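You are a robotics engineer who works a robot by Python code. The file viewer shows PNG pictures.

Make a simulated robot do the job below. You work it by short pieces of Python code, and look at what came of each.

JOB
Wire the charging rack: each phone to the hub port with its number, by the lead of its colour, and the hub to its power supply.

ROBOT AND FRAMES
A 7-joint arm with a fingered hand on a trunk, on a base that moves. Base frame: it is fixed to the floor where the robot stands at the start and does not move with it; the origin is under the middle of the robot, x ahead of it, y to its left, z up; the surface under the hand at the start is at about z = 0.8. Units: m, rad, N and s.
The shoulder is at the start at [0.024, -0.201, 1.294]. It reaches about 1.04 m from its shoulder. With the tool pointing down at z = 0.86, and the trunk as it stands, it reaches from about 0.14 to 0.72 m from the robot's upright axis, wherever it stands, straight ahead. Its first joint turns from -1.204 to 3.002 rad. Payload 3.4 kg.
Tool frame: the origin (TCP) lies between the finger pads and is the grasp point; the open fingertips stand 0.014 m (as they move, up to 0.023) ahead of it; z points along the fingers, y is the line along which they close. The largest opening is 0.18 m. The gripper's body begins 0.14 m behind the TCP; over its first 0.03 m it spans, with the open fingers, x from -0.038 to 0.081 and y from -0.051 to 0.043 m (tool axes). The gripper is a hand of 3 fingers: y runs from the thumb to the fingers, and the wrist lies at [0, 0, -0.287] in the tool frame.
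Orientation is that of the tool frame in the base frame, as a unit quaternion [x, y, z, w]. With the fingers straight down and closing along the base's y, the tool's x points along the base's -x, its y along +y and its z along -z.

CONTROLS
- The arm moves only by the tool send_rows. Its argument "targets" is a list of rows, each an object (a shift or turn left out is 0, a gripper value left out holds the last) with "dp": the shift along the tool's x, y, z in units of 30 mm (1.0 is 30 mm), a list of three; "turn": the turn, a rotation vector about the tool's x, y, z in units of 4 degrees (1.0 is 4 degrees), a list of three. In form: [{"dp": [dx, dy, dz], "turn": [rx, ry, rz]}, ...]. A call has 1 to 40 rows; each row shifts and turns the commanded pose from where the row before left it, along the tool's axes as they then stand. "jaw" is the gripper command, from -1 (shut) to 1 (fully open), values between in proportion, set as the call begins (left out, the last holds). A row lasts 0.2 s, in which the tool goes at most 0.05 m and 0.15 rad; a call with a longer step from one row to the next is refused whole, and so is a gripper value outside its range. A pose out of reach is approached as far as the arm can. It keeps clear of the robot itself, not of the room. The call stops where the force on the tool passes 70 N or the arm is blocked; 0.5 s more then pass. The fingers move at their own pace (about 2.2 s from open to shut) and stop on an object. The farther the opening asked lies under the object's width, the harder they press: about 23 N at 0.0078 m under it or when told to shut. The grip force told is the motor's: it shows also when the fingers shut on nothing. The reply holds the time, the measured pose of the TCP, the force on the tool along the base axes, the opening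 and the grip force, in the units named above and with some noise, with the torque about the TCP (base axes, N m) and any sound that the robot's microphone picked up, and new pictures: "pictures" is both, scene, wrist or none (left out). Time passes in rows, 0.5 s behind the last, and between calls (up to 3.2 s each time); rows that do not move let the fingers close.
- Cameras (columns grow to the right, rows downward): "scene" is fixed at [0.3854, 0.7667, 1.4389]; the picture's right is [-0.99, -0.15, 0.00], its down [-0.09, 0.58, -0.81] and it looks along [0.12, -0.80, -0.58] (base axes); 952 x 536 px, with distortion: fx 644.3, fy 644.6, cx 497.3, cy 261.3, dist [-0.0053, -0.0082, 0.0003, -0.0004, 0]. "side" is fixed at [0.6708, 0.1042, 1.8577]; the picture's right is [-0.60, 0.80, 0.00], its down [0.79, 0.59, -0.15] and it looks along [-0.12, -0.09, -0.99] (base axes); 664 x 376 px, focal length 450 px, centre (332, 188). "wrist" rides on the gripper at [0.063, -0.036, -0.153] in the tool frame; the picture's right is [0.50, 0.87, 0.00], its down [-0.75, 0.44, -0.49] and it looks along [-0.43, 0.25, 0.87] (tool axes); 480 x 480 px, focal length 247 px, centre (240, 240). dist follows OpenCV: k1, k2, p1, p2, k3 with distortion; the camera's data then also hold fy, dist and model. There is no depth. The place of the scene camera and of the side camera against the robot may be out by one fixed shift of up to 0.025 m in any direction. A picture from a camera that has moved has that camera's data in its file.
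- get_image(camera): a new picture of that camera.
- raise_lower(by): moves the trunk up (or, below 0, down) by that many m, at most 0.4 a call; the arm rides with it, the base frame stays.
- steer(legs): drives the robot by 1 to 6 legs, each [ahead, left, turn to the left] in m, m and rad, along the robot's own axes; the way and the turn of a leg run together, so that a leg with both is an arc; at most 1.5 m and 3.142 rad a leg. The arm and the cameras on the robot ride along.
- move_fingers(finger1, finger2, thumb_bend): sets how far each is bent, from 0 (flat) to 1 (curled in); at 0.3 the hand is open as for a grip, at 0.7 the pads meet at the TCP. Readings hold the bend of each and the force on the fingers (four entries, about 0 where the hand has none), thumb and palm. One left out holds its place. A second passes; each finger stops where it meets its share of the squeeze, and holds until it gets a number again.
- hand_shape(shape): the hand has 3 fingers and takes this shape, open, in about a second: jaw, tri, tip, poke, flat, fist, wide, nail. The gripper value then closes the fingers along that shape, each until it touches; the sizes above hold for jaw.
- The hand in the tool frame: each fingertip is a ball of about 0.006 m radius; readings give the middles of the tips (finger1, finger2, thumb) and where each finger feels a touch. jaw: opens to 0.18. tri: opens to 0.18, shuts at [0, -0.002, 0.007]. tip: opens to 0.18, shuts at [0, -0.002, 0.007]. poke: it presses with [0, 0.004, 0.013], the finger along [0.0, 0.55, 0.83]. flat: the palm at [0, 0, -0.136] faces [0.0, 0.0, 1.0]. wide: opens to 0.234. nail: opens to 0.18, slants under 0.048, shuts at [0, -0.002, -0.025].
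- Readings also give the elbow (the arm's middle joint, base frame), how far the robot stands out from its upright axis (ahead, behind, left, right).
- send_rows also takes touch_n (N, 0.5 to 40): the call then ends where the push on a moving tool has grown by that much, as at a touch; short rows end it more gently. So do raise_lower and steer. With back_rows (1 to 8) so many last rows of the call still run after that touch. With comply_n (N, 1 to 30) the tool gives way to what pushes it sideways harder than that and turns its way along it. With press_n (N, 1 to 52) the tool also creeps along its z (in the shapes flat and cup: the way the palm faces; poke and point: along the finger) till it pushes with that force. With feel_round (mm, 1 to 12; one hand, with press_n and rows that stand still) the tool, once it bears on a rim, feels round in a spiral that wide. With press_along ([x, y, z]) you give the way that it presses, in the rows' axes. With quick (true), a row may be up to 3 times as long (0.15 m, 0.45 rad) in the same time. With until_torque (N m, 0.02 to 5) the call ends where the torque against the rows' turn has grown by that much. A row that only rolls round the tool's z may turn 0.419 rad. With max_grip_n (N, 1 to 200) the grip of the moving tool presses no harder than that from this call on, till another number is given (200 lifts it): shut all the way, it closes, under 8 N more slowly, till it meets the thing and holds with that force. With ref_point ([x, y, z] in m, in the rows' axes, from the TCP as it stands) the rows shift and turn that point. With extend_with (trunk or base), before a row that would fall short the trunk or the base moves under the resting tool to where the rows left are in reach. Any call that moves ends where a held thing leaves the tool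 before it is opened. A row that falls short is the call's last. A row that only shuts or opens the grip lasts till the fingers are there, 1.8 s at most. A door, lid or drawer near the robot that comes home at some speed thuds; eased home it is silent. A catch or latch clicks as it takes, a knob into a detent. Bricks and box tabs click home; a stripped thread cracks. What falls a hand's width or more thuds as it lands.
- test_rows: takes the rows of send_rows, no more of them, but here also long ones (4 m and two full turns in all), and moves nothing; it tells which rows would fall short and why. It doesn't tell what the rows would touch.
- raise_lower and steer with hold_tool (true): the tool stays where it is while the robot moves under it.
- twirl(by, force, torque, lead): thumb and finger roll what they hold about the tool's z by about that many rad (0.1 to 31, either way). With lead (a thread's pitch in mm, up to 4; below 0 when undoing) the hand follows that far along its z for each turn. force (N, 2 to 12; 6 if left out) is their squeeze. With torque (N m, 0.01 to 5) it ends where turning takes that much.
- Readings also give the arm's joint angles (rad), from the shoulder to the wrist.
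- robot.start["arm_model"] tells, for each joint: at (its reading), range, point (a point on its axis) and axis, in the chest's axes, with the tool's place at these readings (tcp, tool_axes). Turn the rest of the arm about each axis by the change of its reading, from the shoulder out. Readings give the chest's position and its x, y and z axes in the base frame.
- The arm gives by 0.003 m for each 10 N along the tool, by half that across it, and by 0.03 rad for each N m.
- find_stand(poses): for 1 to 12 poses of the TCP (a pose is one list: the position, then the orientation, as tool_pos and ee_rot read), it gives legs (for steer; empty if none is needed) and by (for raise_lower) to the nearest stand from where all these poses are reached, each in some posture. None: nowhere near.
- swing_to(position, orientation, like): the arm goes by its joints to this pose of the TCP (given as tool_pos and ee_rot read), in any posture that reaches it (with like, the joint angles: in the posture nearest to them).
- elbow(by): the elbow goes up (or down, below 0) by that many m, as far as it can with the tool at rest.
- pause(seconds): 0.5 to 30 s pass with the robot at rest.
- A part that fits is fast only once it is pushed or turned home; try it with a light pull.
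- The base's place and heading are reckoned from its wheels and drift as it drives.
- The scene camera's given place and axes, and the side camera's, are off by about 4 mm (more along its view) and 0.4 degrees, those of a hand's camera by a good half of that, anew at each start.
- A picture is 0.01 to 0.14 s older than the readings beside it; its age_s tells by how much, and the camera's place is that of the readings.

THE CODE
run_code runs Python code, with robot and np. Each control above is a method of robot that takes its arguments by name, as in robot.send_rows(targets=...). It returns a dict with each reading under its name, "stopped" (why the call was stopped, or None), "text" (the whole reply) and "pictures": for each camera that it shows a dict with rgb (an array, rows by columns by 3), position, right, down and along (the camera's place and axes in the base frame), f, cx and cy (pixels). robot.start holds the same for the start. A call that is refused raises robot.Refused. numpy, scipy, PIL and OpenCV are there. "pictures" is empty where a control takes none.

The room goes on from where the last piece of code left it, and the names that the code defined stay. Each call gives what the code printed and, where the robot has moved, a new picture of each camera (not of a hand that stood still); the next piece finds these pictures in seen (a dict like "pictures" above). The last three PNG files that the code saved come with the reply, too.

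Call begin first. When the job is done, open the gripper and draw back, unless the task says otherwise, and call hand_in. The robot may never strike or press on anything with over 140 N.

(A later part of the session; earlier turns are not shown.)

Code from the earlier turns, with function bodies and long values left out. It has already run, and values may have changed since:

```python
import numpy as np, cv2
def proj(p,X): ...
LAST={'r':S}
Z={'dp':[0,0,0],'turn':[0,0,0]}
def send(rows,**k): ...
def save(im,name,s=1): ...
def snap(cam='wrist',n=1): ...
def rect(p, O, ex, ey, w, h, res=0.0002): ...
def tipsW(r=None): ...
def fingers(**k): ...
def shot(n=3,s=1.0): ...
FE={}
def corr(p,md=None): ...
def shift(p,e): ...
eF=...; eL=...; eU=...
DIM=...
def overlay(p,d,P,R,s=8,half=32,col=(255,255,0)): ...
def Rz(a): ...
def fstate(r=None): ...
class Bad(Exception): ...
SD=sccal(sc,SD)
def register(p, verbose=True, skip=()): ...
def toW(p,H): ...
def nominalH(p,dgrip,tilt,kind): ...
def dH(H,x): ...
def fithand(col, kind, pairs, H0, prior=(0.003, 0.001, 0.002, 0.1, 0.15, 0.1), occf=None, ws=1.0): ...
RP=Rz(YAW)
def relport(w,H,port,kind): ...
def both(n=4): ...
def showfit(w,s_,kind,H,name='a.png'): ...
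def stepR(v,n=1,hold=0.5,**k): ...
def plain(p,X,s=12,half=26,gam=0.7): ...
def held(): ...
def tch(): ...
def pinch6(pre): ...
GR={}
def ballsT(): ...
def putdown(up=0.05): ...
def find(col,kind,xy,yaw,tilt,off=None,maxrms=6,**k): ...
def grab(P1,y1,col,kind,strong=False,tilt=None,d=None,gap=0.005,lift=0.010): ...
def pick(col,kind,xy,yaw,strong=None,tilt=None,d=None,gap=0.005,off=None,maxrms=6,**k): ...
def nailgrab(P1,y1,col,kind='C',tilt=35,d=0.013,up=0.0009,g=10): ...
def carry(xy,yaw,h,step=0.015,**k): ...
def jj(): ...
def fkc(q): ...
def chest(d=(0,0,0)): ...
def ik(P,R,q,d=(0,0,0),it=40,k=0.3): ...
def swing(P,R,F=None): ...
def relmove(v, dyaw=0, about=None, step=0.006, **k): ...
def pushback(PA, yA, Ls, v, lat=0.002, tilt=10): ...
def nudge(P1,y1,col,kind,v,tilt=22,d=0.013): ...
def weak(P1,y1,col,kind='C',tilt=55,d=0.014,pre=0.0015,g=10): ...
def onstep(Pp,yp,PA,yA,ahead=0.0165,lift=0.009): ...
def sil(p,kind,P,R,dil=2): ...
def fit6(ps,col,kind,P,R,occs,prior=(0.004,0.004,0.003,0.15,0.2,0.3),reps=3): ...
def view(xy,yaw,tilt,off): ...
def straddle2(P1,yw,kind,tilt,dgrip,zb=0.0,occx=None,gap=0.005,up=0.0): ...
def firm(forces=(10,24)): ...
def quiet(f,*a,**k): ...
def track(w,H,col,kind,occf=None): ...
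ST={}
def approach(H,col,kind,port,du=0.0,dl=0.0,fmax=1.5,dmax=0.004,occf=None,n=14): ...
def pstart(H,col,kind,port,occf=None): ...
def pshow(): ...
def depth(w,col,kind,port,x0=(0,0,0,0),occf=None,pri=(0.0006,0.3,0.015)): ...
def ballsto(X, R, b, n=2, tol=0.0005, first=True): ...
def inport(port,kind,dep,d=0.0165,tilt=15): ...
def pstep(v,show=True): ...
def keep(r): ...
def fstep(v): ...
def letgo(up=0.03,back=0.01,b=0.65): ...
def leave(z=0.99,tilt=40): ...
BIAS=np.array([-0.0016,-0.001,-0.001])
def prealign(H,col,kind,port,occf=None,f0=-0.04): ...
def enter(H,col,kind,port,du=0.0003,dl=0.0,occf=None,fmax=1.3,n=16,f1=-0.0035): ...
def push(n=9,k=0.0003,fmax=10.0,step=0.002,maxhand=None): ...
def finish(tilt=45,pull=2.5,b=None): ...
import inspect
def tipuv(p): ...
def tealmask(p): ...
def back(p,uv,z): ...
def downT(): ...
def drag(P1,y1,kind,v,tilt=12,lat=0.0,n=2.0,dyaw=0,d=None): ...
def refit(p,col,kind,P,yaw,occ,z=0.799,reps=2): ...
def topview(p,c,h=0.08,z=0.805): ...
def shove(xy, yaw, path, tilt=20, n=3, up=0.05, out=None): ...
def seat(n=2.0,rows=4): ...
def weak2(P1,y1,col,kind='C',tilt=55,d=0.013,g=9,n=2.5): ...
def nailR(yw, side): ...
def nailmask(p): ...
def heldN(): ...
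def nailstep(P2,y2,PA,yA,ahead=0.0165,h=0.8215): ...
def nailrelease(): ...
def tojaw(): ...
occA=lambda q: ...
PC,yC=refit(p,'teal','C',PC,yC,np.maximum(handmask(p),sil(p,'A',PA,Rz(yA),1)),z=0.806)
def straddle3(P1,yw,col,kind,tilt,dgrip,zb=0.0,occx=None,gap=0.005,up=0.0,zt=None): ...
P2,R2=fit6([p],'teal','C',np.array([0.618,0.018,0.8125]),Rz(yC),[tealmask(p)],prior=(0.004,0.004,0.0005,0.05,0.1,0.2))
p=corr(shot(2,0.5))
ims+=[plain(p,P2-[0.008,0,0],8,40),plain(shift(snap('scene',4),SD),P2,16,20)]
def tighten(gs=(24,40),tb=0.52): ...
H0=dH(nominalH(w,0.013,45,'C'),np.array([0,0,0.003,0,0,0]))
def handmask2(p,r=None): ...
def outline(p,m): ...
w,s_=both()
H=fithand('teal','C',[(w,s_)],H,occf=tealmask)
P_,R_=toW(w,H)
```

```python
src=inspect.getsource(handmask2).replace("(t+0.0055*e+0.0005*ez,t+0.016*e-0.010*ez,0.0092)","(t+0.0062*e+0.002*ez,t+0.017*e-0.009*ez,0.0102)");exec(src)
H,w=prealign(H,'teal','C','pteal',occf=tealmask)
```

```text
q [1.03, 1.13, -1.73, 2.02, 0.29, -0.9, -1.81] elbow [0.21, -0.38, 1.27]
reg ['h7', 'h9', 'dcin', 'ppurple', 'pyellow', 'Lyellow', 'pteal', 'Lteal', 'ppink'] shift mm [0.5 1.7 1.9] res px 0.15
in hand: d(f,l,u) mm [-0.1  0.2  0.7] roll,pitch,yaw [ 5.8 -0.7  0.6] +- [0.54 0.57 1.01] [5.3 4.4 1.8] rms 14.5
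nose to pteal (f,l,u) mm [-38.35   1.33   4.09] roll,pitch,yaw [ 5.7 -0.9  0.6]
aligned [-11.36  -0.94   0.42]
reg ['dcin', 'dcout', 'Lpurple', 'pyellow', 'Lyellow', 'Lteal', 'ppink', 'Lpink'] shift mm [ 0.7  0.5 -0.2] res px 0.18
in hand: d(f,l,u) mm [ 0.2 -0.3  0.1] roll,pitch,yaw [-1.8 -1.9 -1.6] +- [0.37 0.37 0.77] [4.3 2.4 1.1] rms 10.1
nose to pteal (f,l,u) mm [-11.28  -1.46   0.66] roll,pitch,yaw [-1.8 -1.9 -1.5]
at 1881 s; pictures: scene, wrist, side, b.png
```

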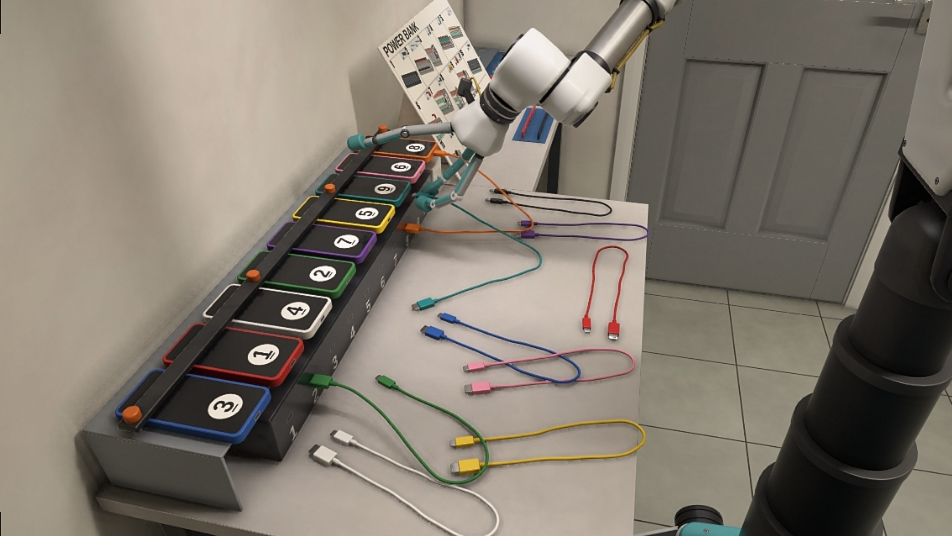

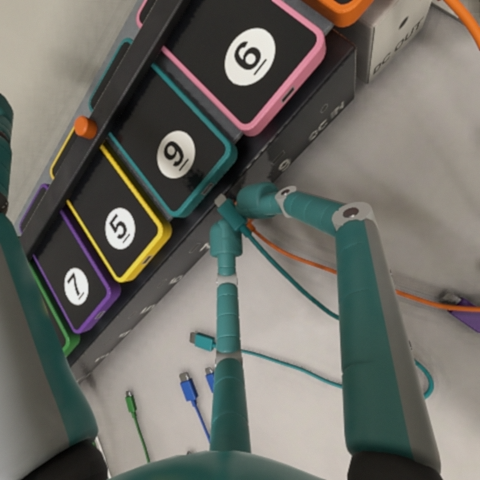

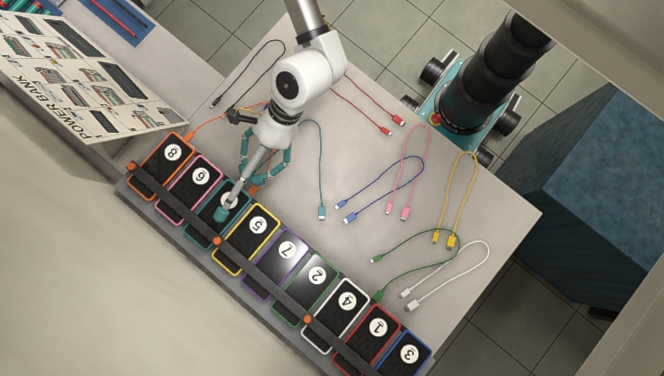

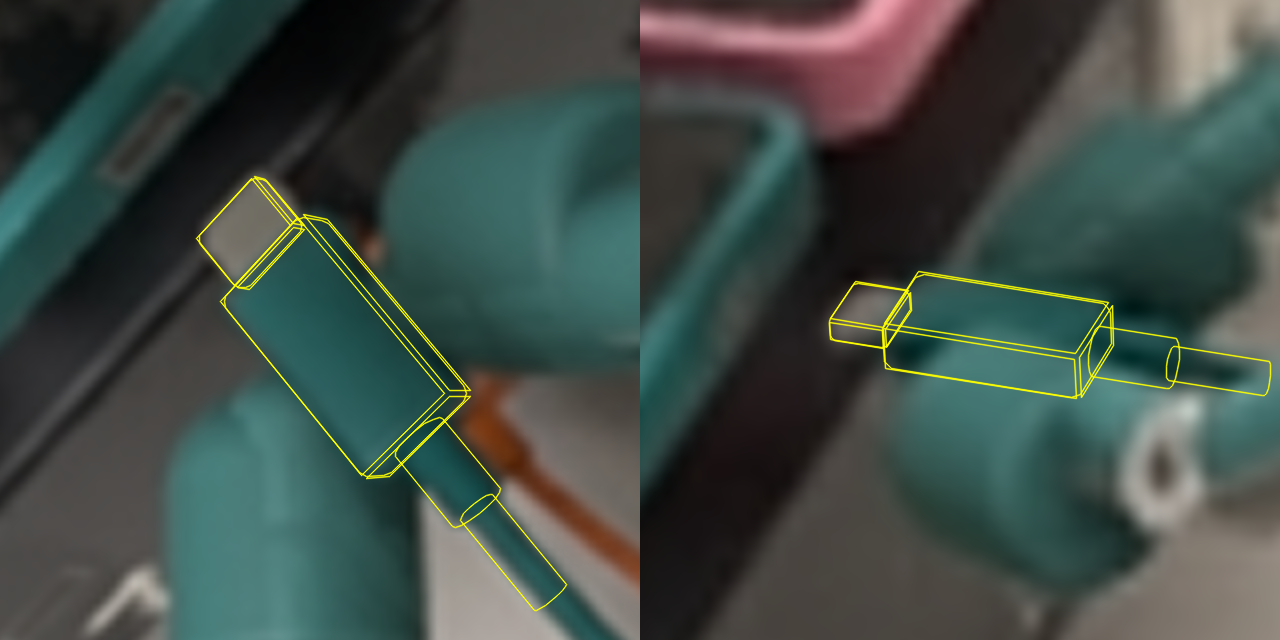

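```python
print(tipsW().round(3))
o0,x,F=enter(H,'teal','C','pteal',occf=tealmask)
```

```text
[[ 0.645 -0.152  0.898]
 [ 0.647 -0.133  0.897]
 [ 0.745 -0.117  0.989]]
aligned [-2.87 -0.16  0.42]
   [-2.3  0.7 -0.5] [ 0.3 -0.4  0.5]
   [-2.4  0.4  0.1] [ 0.3 -0.   0.5]
   [-1.3 -0.5 -0.4] [0.1 0.1 0. ]
   [-0.8  0.3  0.2] [-0.5 -0.6  0.1]
   [-0.3  0.2  0.6] [-0.9 -0.6  0. ]
   [0.1 0.2 0.3] [-1.4 -0.5  0.1]
hand [0.1 0.2 0.3] depth -0.0 side 0.3 pitch -1 yaw -0 rms 13 F [-1.5 -0.6  0.1] ff [9.9, 9.6]
at 1894 s; pictures: scene, wrist, side, a.png
```

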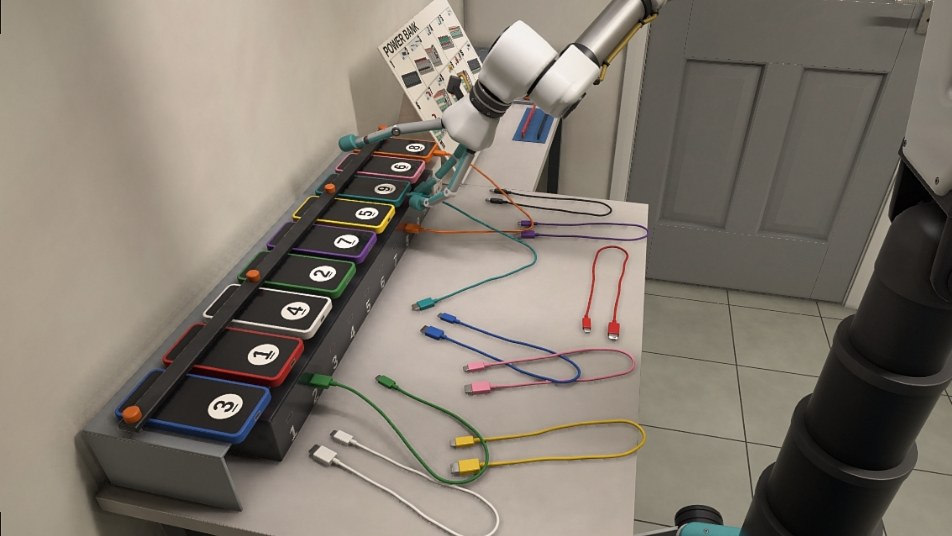

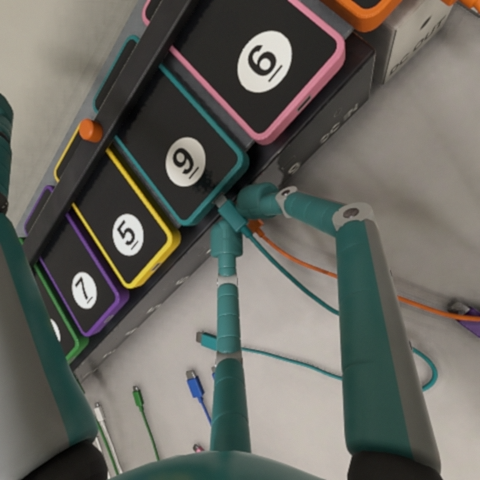

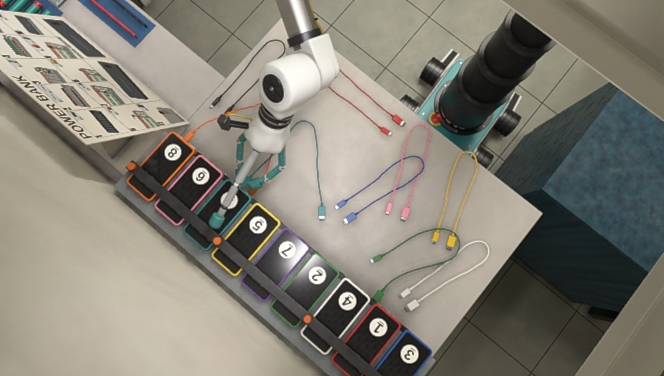

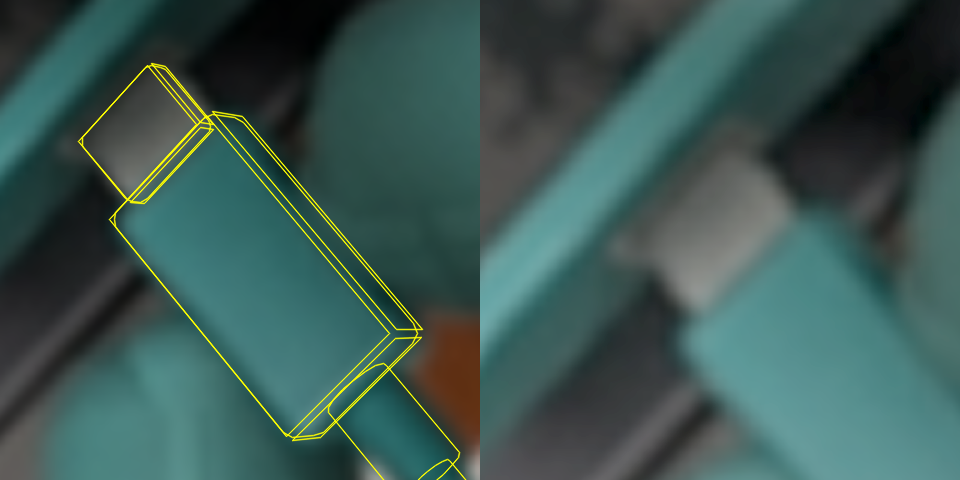

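```python
stepR([-0.003,0,0],hold=0.3)
o0,x,F=enter(H,'teal','C','pteal',du=0.0011,dl=-0.0004,occf=tealmask,f1=-0.003)
```

```text
Traceback (most recent call last):
  File "code178", line 1, in <module>
    stepR([-0.003,0,0],hold=0.3)
    ~~~~~^^^^^^^^^^^^^^^^^^^^^^^
  File "code49", line 4, in stepR
    if hold: wait(hold)
             ~~~~^^^^^^
  File "code16", line 2, in wait
    def wait(s=1.0): return keep(robot.pause(seconds=s))
                                 ~~~~~~~~~~~^^^^^^^^^^^
Refused: 0.3 is not a number from 0.5 to 30
at 1894 s; pictures: scene, wrist, side
```

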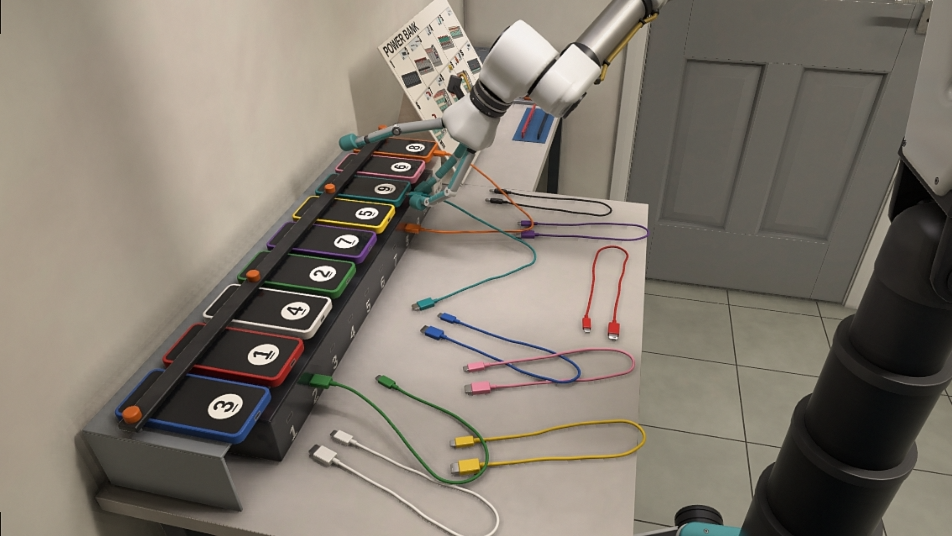

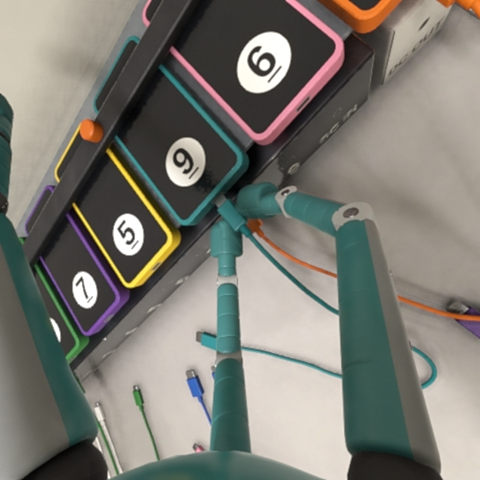

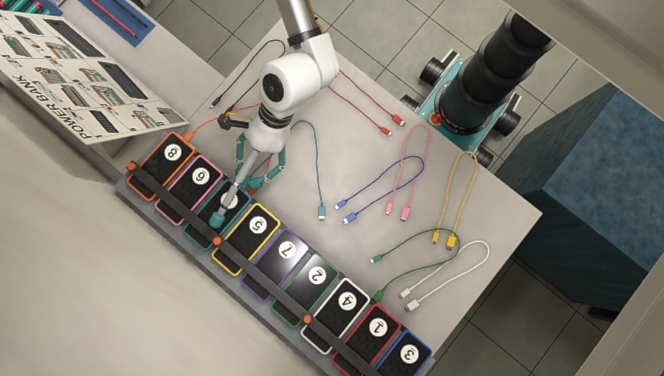

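```python
stepR([-0.001,0,0],hold=0.5)
o0,x,F=enter(H,'teal','C','pteal',du=0.0011,dl=-0.0004,occf=tealmask,f1=-0.003)
```

```text
aligned [-2.95 -0.11  1.26]
   [-1.5 -0.5  1.8] [-0.1  0.1 -0. ]
   [-1.2  0.1  0.9] [-0.1 -0.4  0. ]
   [-0.6  0.1  1.5] [-0.7 -0.2  0.1]
   [ 0.7 -1.6  0.8] [-1.9 -0.1 -0.1]
hand [ 0.7 -1.6  0.8] depth 0.2 side 0.1 pitch -2 yaw 4 rms 14 F [-1.8 -0.1  0. ] ff [9.3, 9.7]
at 1906 s; pictures: scene, wrist, side, a.png
```

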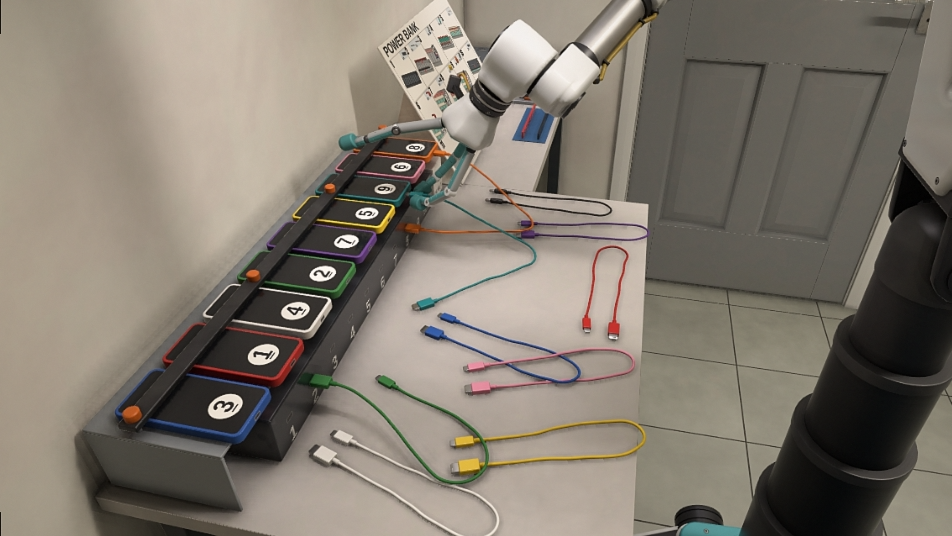

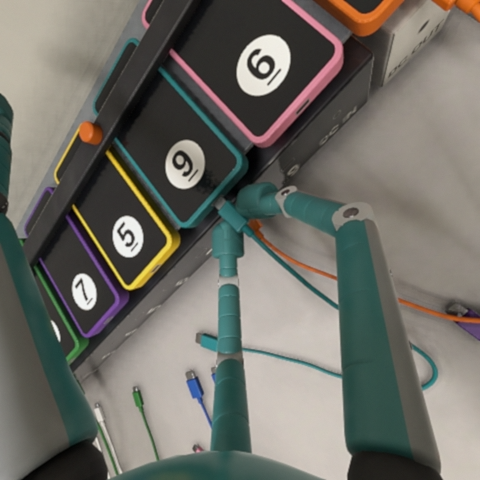

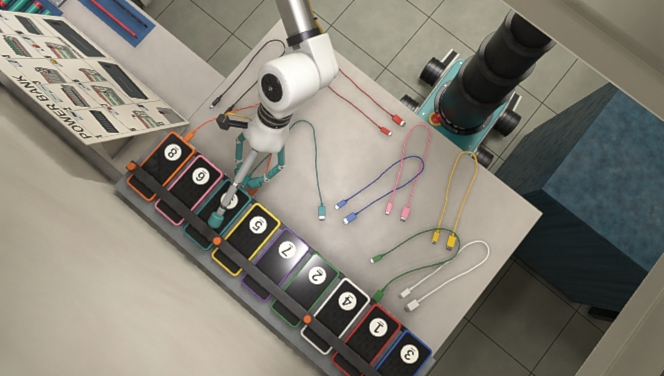

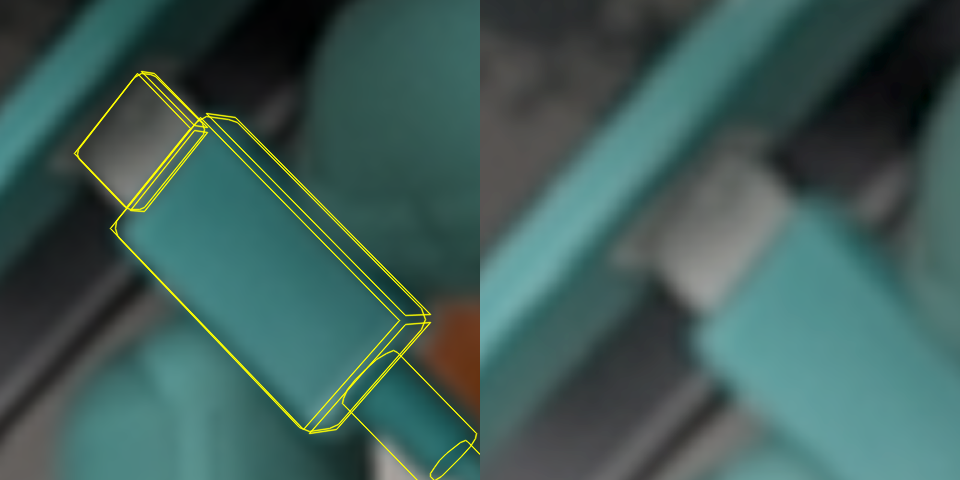

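```python
def faceview(w,port,hw=0.012,hh=0.008,f=0.0):
    res=hw*2/640;im=rect(w,FE[port]+f*eF,-eL,-eU,2*hw,2*hh,res).copy();im=np.ascontiguousarray((255*(np.clip(im/255.*1.6,0,1))**0.8).astype(np.uint8));ny,nx=im.shape[:2]
    return im,res
def marks(im,res,kind):
    ny,nx=im.shape[:2];a=DIM[kind]['ws']/2/res;b=DIM[kind]['hs']/2/res;im=im.copy()
    cv2.rectangle(im,(int(nx/2-a),int(ny/2-b)),(int(nx/2+a),int(ny/2+b)),(255,255,0),1);return im
w1=register(corr(shot(8,0.5)))
ims=[marks(*faceview(w1,'pteal'),'C'),marks(*faceview(w,'pteal'),'C'),marks(*faceview(w1,'ppink'),'C')]
s_=shift(snap('scene',8),SD)
save(np.hstack(ims),'a.png');P_,R_=toW(w1,H);save(np.hstack([plain(s_,FE['pteal'],24,14),overlay(s_,DIM['C'],FE['pteal']-0.0062*eF,RP,24,14)]),'b.png')
d=FE['pteal']-w1['position'];print(RP.inv().apply(d))
```

```text
reg ['dcout', 'Lpurple', 'pyellow', 'Lyellow', 'Lteal', 'ppink', 'Lpink'] shift mm [1.1 1.  0.3] res px 0.23
[ 0.0708  0.0544 -0.1568]
at 1907 s; pictures: scene, wrist, side, a.png, b.png
```

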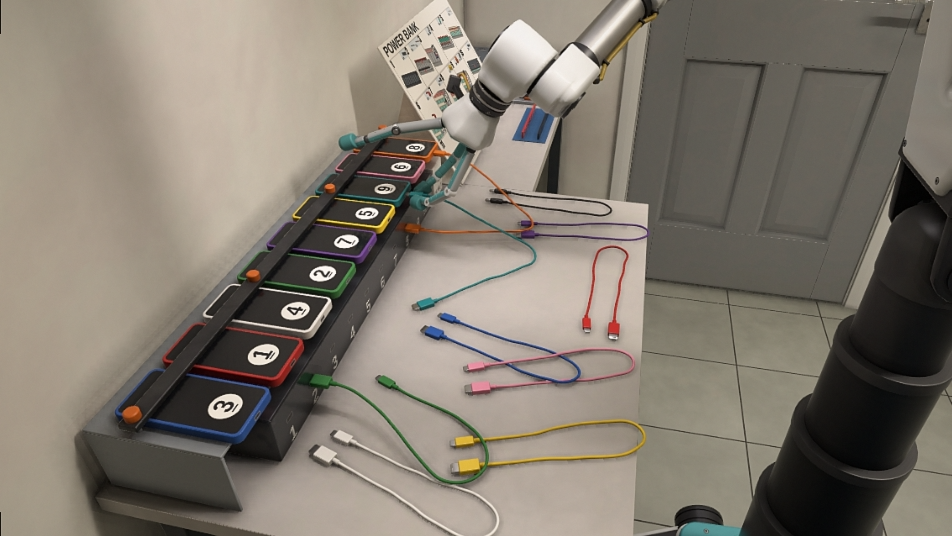

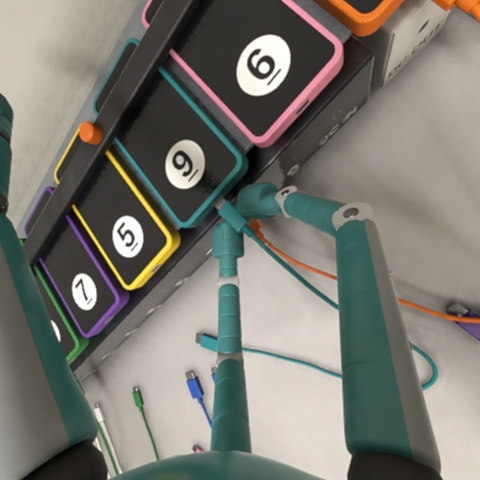

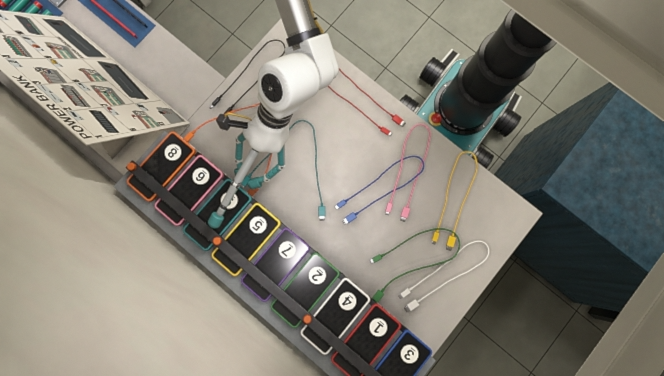

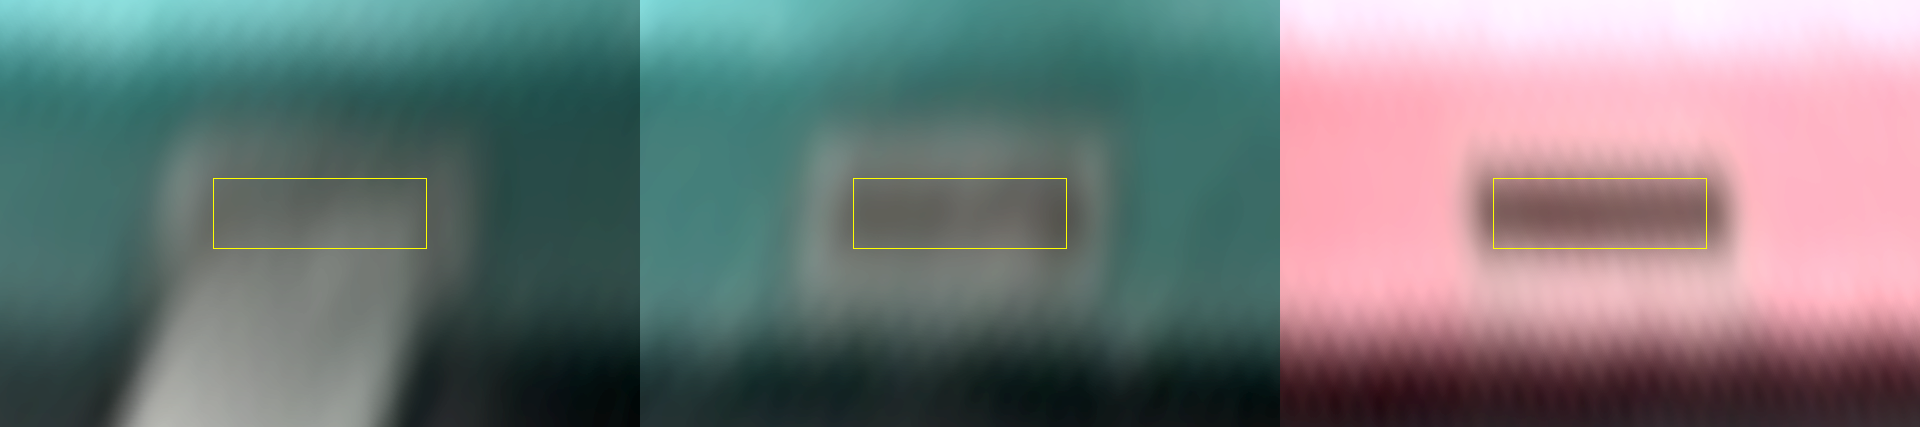

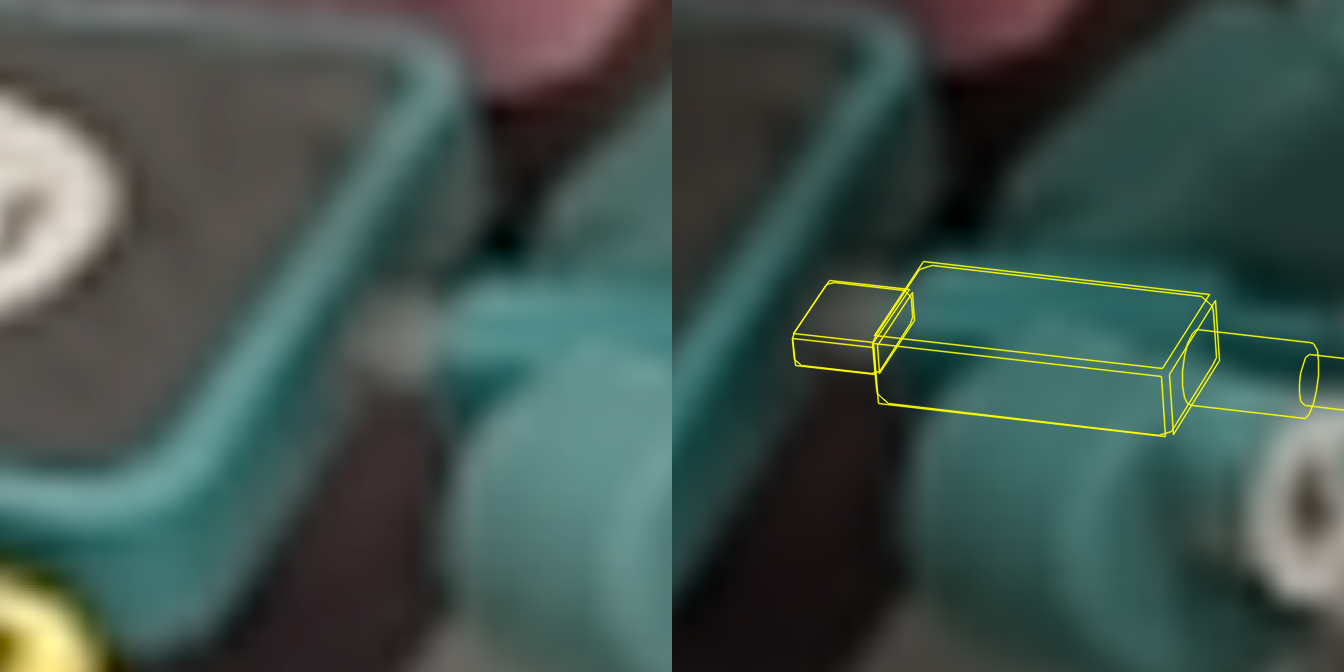

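```python
stepR([-0.004,0,0],hold=0.5)
w,s_=both();H=fithand('teal','C',[(w,s_)],H,prior=(0.001,0.001,0.001,0.05,0.1,0.1),occf=tealmask);relport(w,H,'pteal','C')
o0,x,F=enter(H,'teal','C','pteal',du=-0.0006,dl=0.0,occf=tealmask,f1=-0.003)
```

```text
reg ['dcin', 'dcout', 'Lpurple', 'pyellow', 'Lyellow', 'Lteal', 'ppink', 'Lpink'] shift mm [0.5 0.6 0.5] res px 0.24
in hand: d(f,l,u) mm [-0.7  0.7  0.3] roll,pitch,yaw [-2.  -2.2  4. ] +- [0.42 0.39 0.67] [3.4 3.2 1.3] rms 11.8
nose to pteal (f,l,u) mm [-3.37 -0.49  1.44] roll,pitch,yaw [-2.2 -2.2  4. ]
aligned [-2.87  0.68 -0.77]
   [-3.   0.4 -0.4] [ 0.   0.4 -0.1]
   [-1.8 -0.5 -0.9] [0.2 0.1 0.1]
   [-0.5  0.4 -1.1] [ 0.   0.1 -0.1]
   [-0.7 -0.7  0.5] [-0.3  0.5  0. ]
   [-0.4  0.1 -0.7] [-1.3 -0.5  0.4]
   [ 0.9  0.2 -0.1] [-2.4 -0.1  0.3]
hand [ 0.9  0.2 -0.1] depth 0.4 side 0.7 pitch 0 yaw 2 rms 13 F [-2.7 -0.1 -0.1] ff [10.0, 9.6]
at 1924 s; pictures: scene, wrist, side, a.png
```

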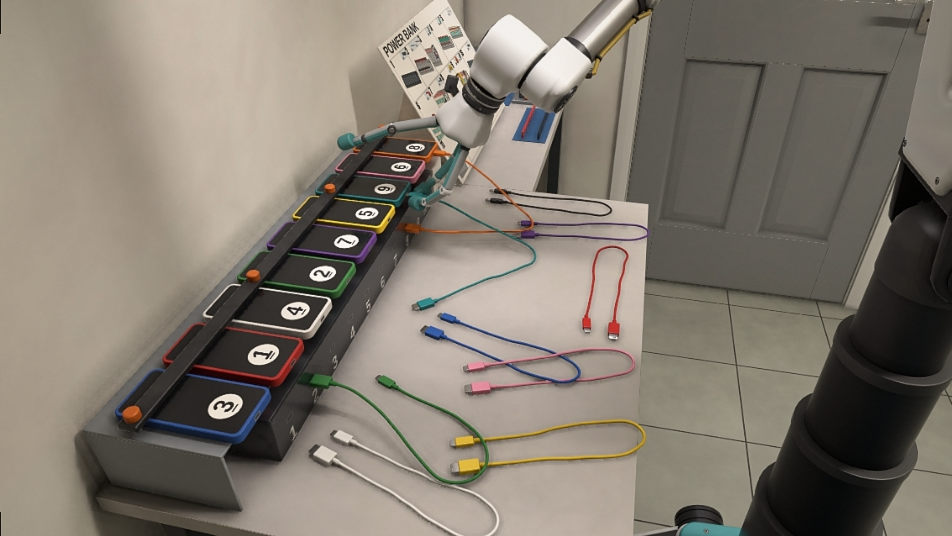

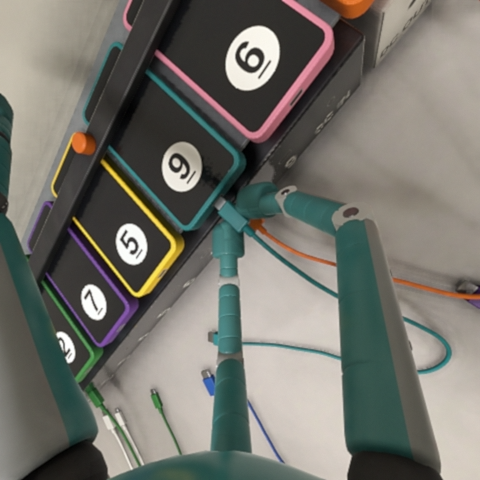

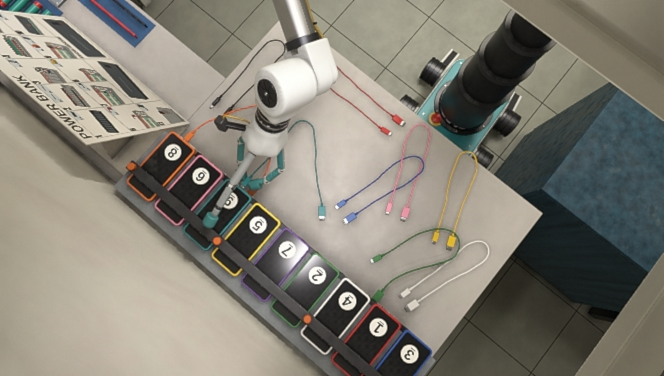

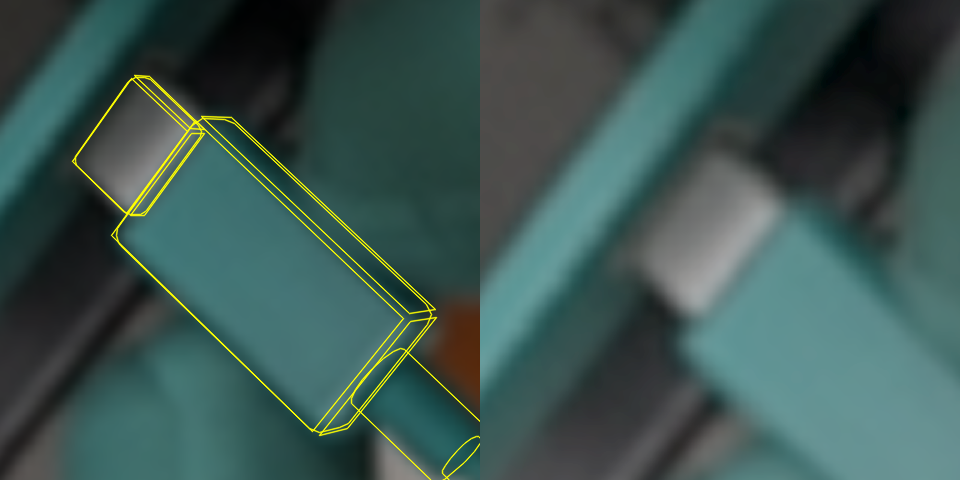

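```python
ST.update(du=0.0002,dl=0.0)
o0,x,F=push(n=4,k=0.0003,fmax=5.5,step=0.0013);fstate()
```

```text
hand [ 1.7 -0.4  0.5] depth 0.8 side 0.3 pitch -0 yaw 3 rms 12 F [-3.4  0.2  0.3] ff [10.0, 9.8]  
hand [ 2.2 -0.4  0.9] depth 1.1 side 0.5 pitch -2 yaw 2 rms 13 F [-4.2 -0.   0. ] ff [10.1, 9.9]  
hand [3.  0.4 1.1] depth 1.3 side 0.8 pitch -1 yaw 0 rms 12 F [-4.7 -0.1  0.3] ff [10.6, 9.8]  
hand [3.7 0.2 1.2] depth 1.4 side 0.7 pitch -0 yaw 1 rms 13 F [-5.5 -0.6  0.2] ff [10.5, 10.0]  
tips [[9.6, 1.4, 3.8], [-8.8, 0.4, 3.6], [-0.1, -138.1, -14.3]] f 10.5 10.0 0.0 g 10.5 w 0.1261 F [-5.59, -0.47, 0.07] z 0.9006
at 1929 s; pictures: scene, wrist, side, a.png
```

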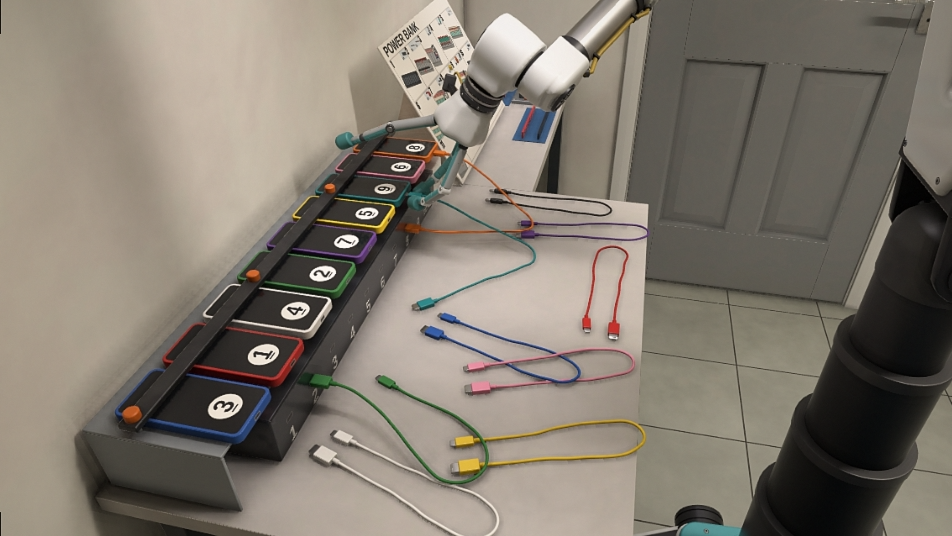

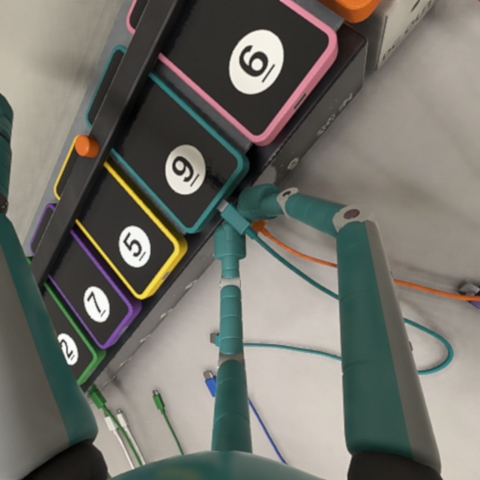

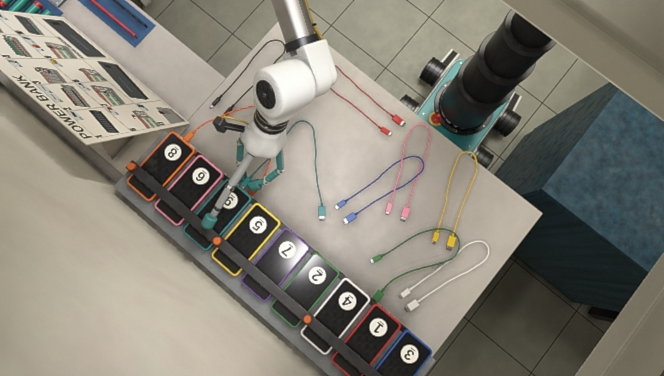

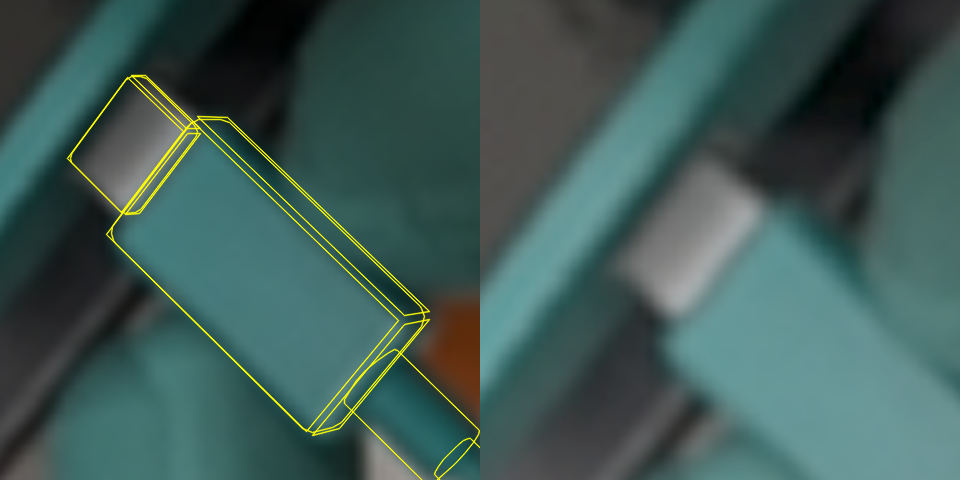

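```python
o0,x,F=push(n=6,k=0.00022,fmax=10.5,step=0.0022);fstate()
```

```text
hand [ 5.9 -0.5  2.9] depth 2.7 side 0.6 pitch -1 yaw 2 rms 14 F [-7.2 -0.6  0.3] ff [10.3, 10.4]  
hand [ 7.5 -0.5  1.9] depth 2.6 side 0.5 pitch -2 yaw 4 rms 14 F [-7.5 -0.6 -0.3] ff [10.5, 10.1]  
hand [ 9.9 -0.5  1.6] depth 2.5 side 0.3 pitch -2 yaw 7 rms 12 F [-8.  -1.1 -0.7] ff [10.4, 10.0]  
hand [12.2  0.1  1.3] depth 2.8 side 0.3 pitch -4 yaw 8 rms 12 F [-9.1 -1.8  0. ] ff [10.5, 9.6]  
hand [13.8 -0.1  1.9] depth 2.8 side 0.4 pitch -3 yaw 9 rms 11 F [-9.  -1.3 -1. ] ff [10.4, 9.9]  
hand [14.9  0.2  2.4] depth 2.8 side 0.3 pitch -3 yaw 9 rms 12 F [-10.5  -2.2  -0.2] ff [12.6, 9.8]  
tips [[11.1, 4.6, 5.7], [-9.0, 5.6, 4.9], [-0.1, -138.1, -14.3]] f 12.6 9.8 0.0 g 11.4 w 0.1282 F [-10.75, -1.81, -0.33] z 0.9022
at 1937 s; pictures: scene, wrist, side, a.png
```

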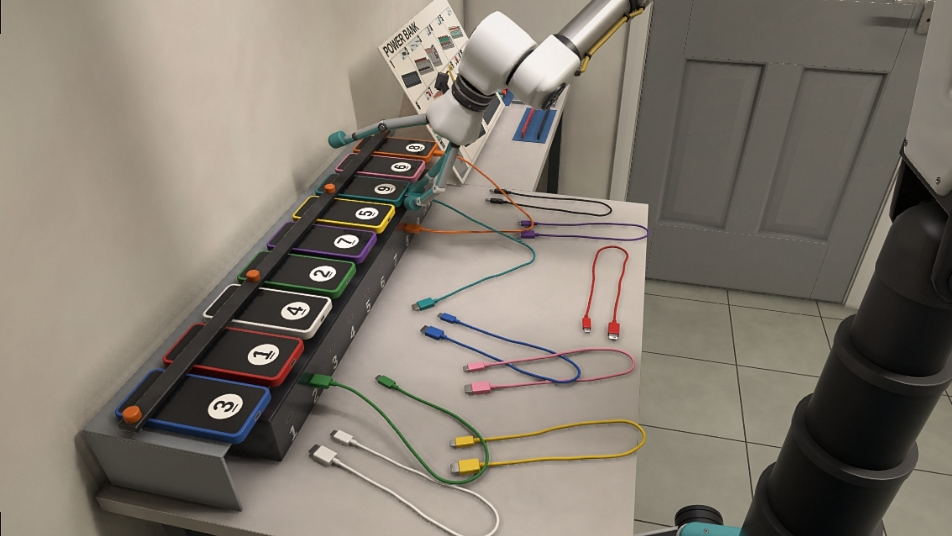

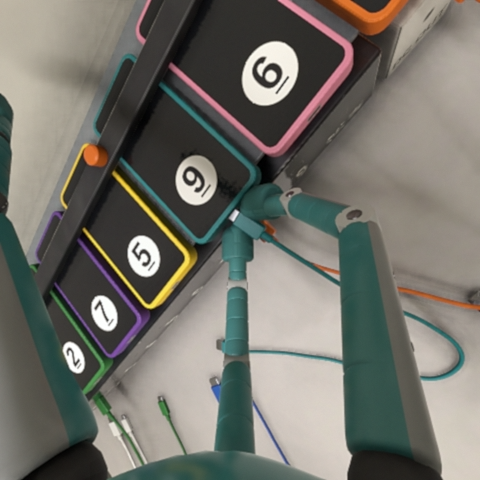

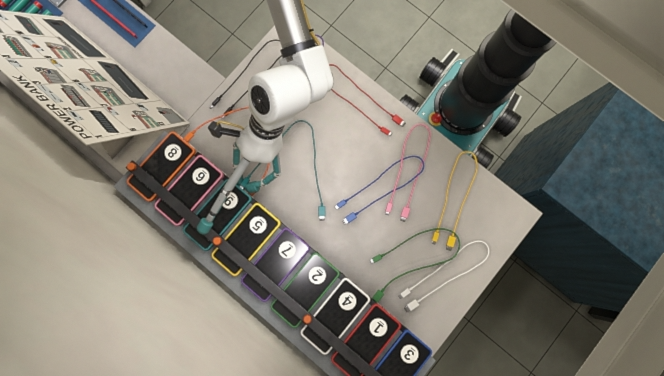

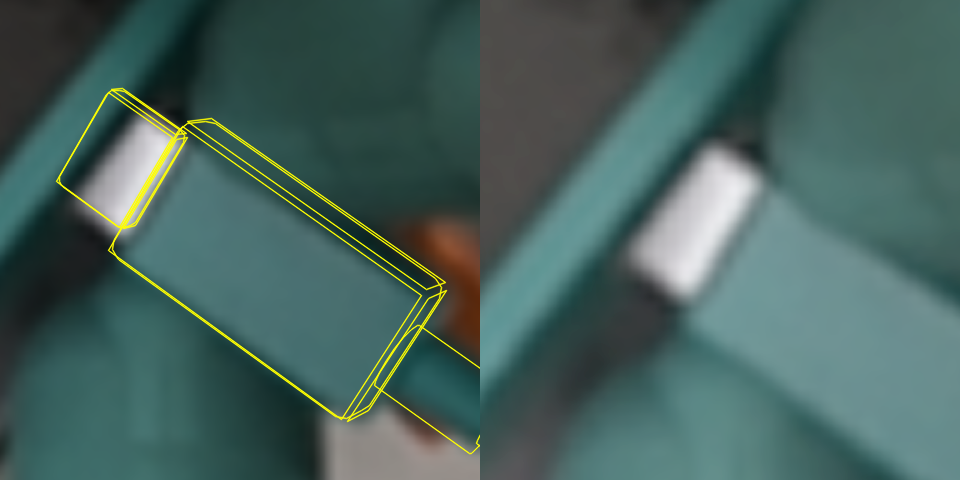

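```python
for i in range(4):
    F=fstep([-0.002,0,-0.0004])
    if F[0]>-3.5: break
w,s_=both(6);fstate();print(LAST['r'].get('touch'))
x,rms,PRx=depth(w,'teal','C','pteal',ST['x'],tealmask,(0.0006,0.4,0.3));print(x[:2]*1e3,np.degrees(x[2:]),rms)
P0=FE['pteal']+RP.apply([0.0027-0.0062,0,0])
save(np.vstack([np.hstack([overlay(w,DIM['C'],*PRx,10,32),overlay(w,DIM['C'],P0,RP,10,32),plain(w,P0-0.008*eF,10,32)]),np.hstack([overlay(s_,DIM['C'],*PRx,20,16),overlay(s_,DIM['C'],P0,RP,20,16),plain(s_,P0-0.008*eF,20,16)])]),'a.png')
```

```text
F [-8.4 -1.9 -0.5] [11.2, 9.0]
  F [-5.7 -1.8 -0.4] [9.3, 8.3]
  F [-3.7 -1.6 -0.2] [9.3, 8.2]
  F [-1.5 -1.3 -0.6] [9.7, 8.0]
reg ['Lpurple', 'Lyellow', 'Lteal', 'ppink', 'Lpink'] shift mm [0.1 0.7 0.5] res px 0.36
tips [[10.8, 0.4, 5.1], [-7.5, 2.0, 3.7], [-0.1, -138.1, -14.3]] f 9.7 8.0 0.0 g 8.9 w 0.1243 F [-2.28, -2.17, -0.66] z 0.8998
[[0.0085, 0.0005, 0.0048], [-0.0031, 0.002, 0.0034], None]
[3.0736 0.608 ] [-6.0689  7.3755] 12.320590971042945
at 1943 s; pictures: scene, wrist, side, a.png
```

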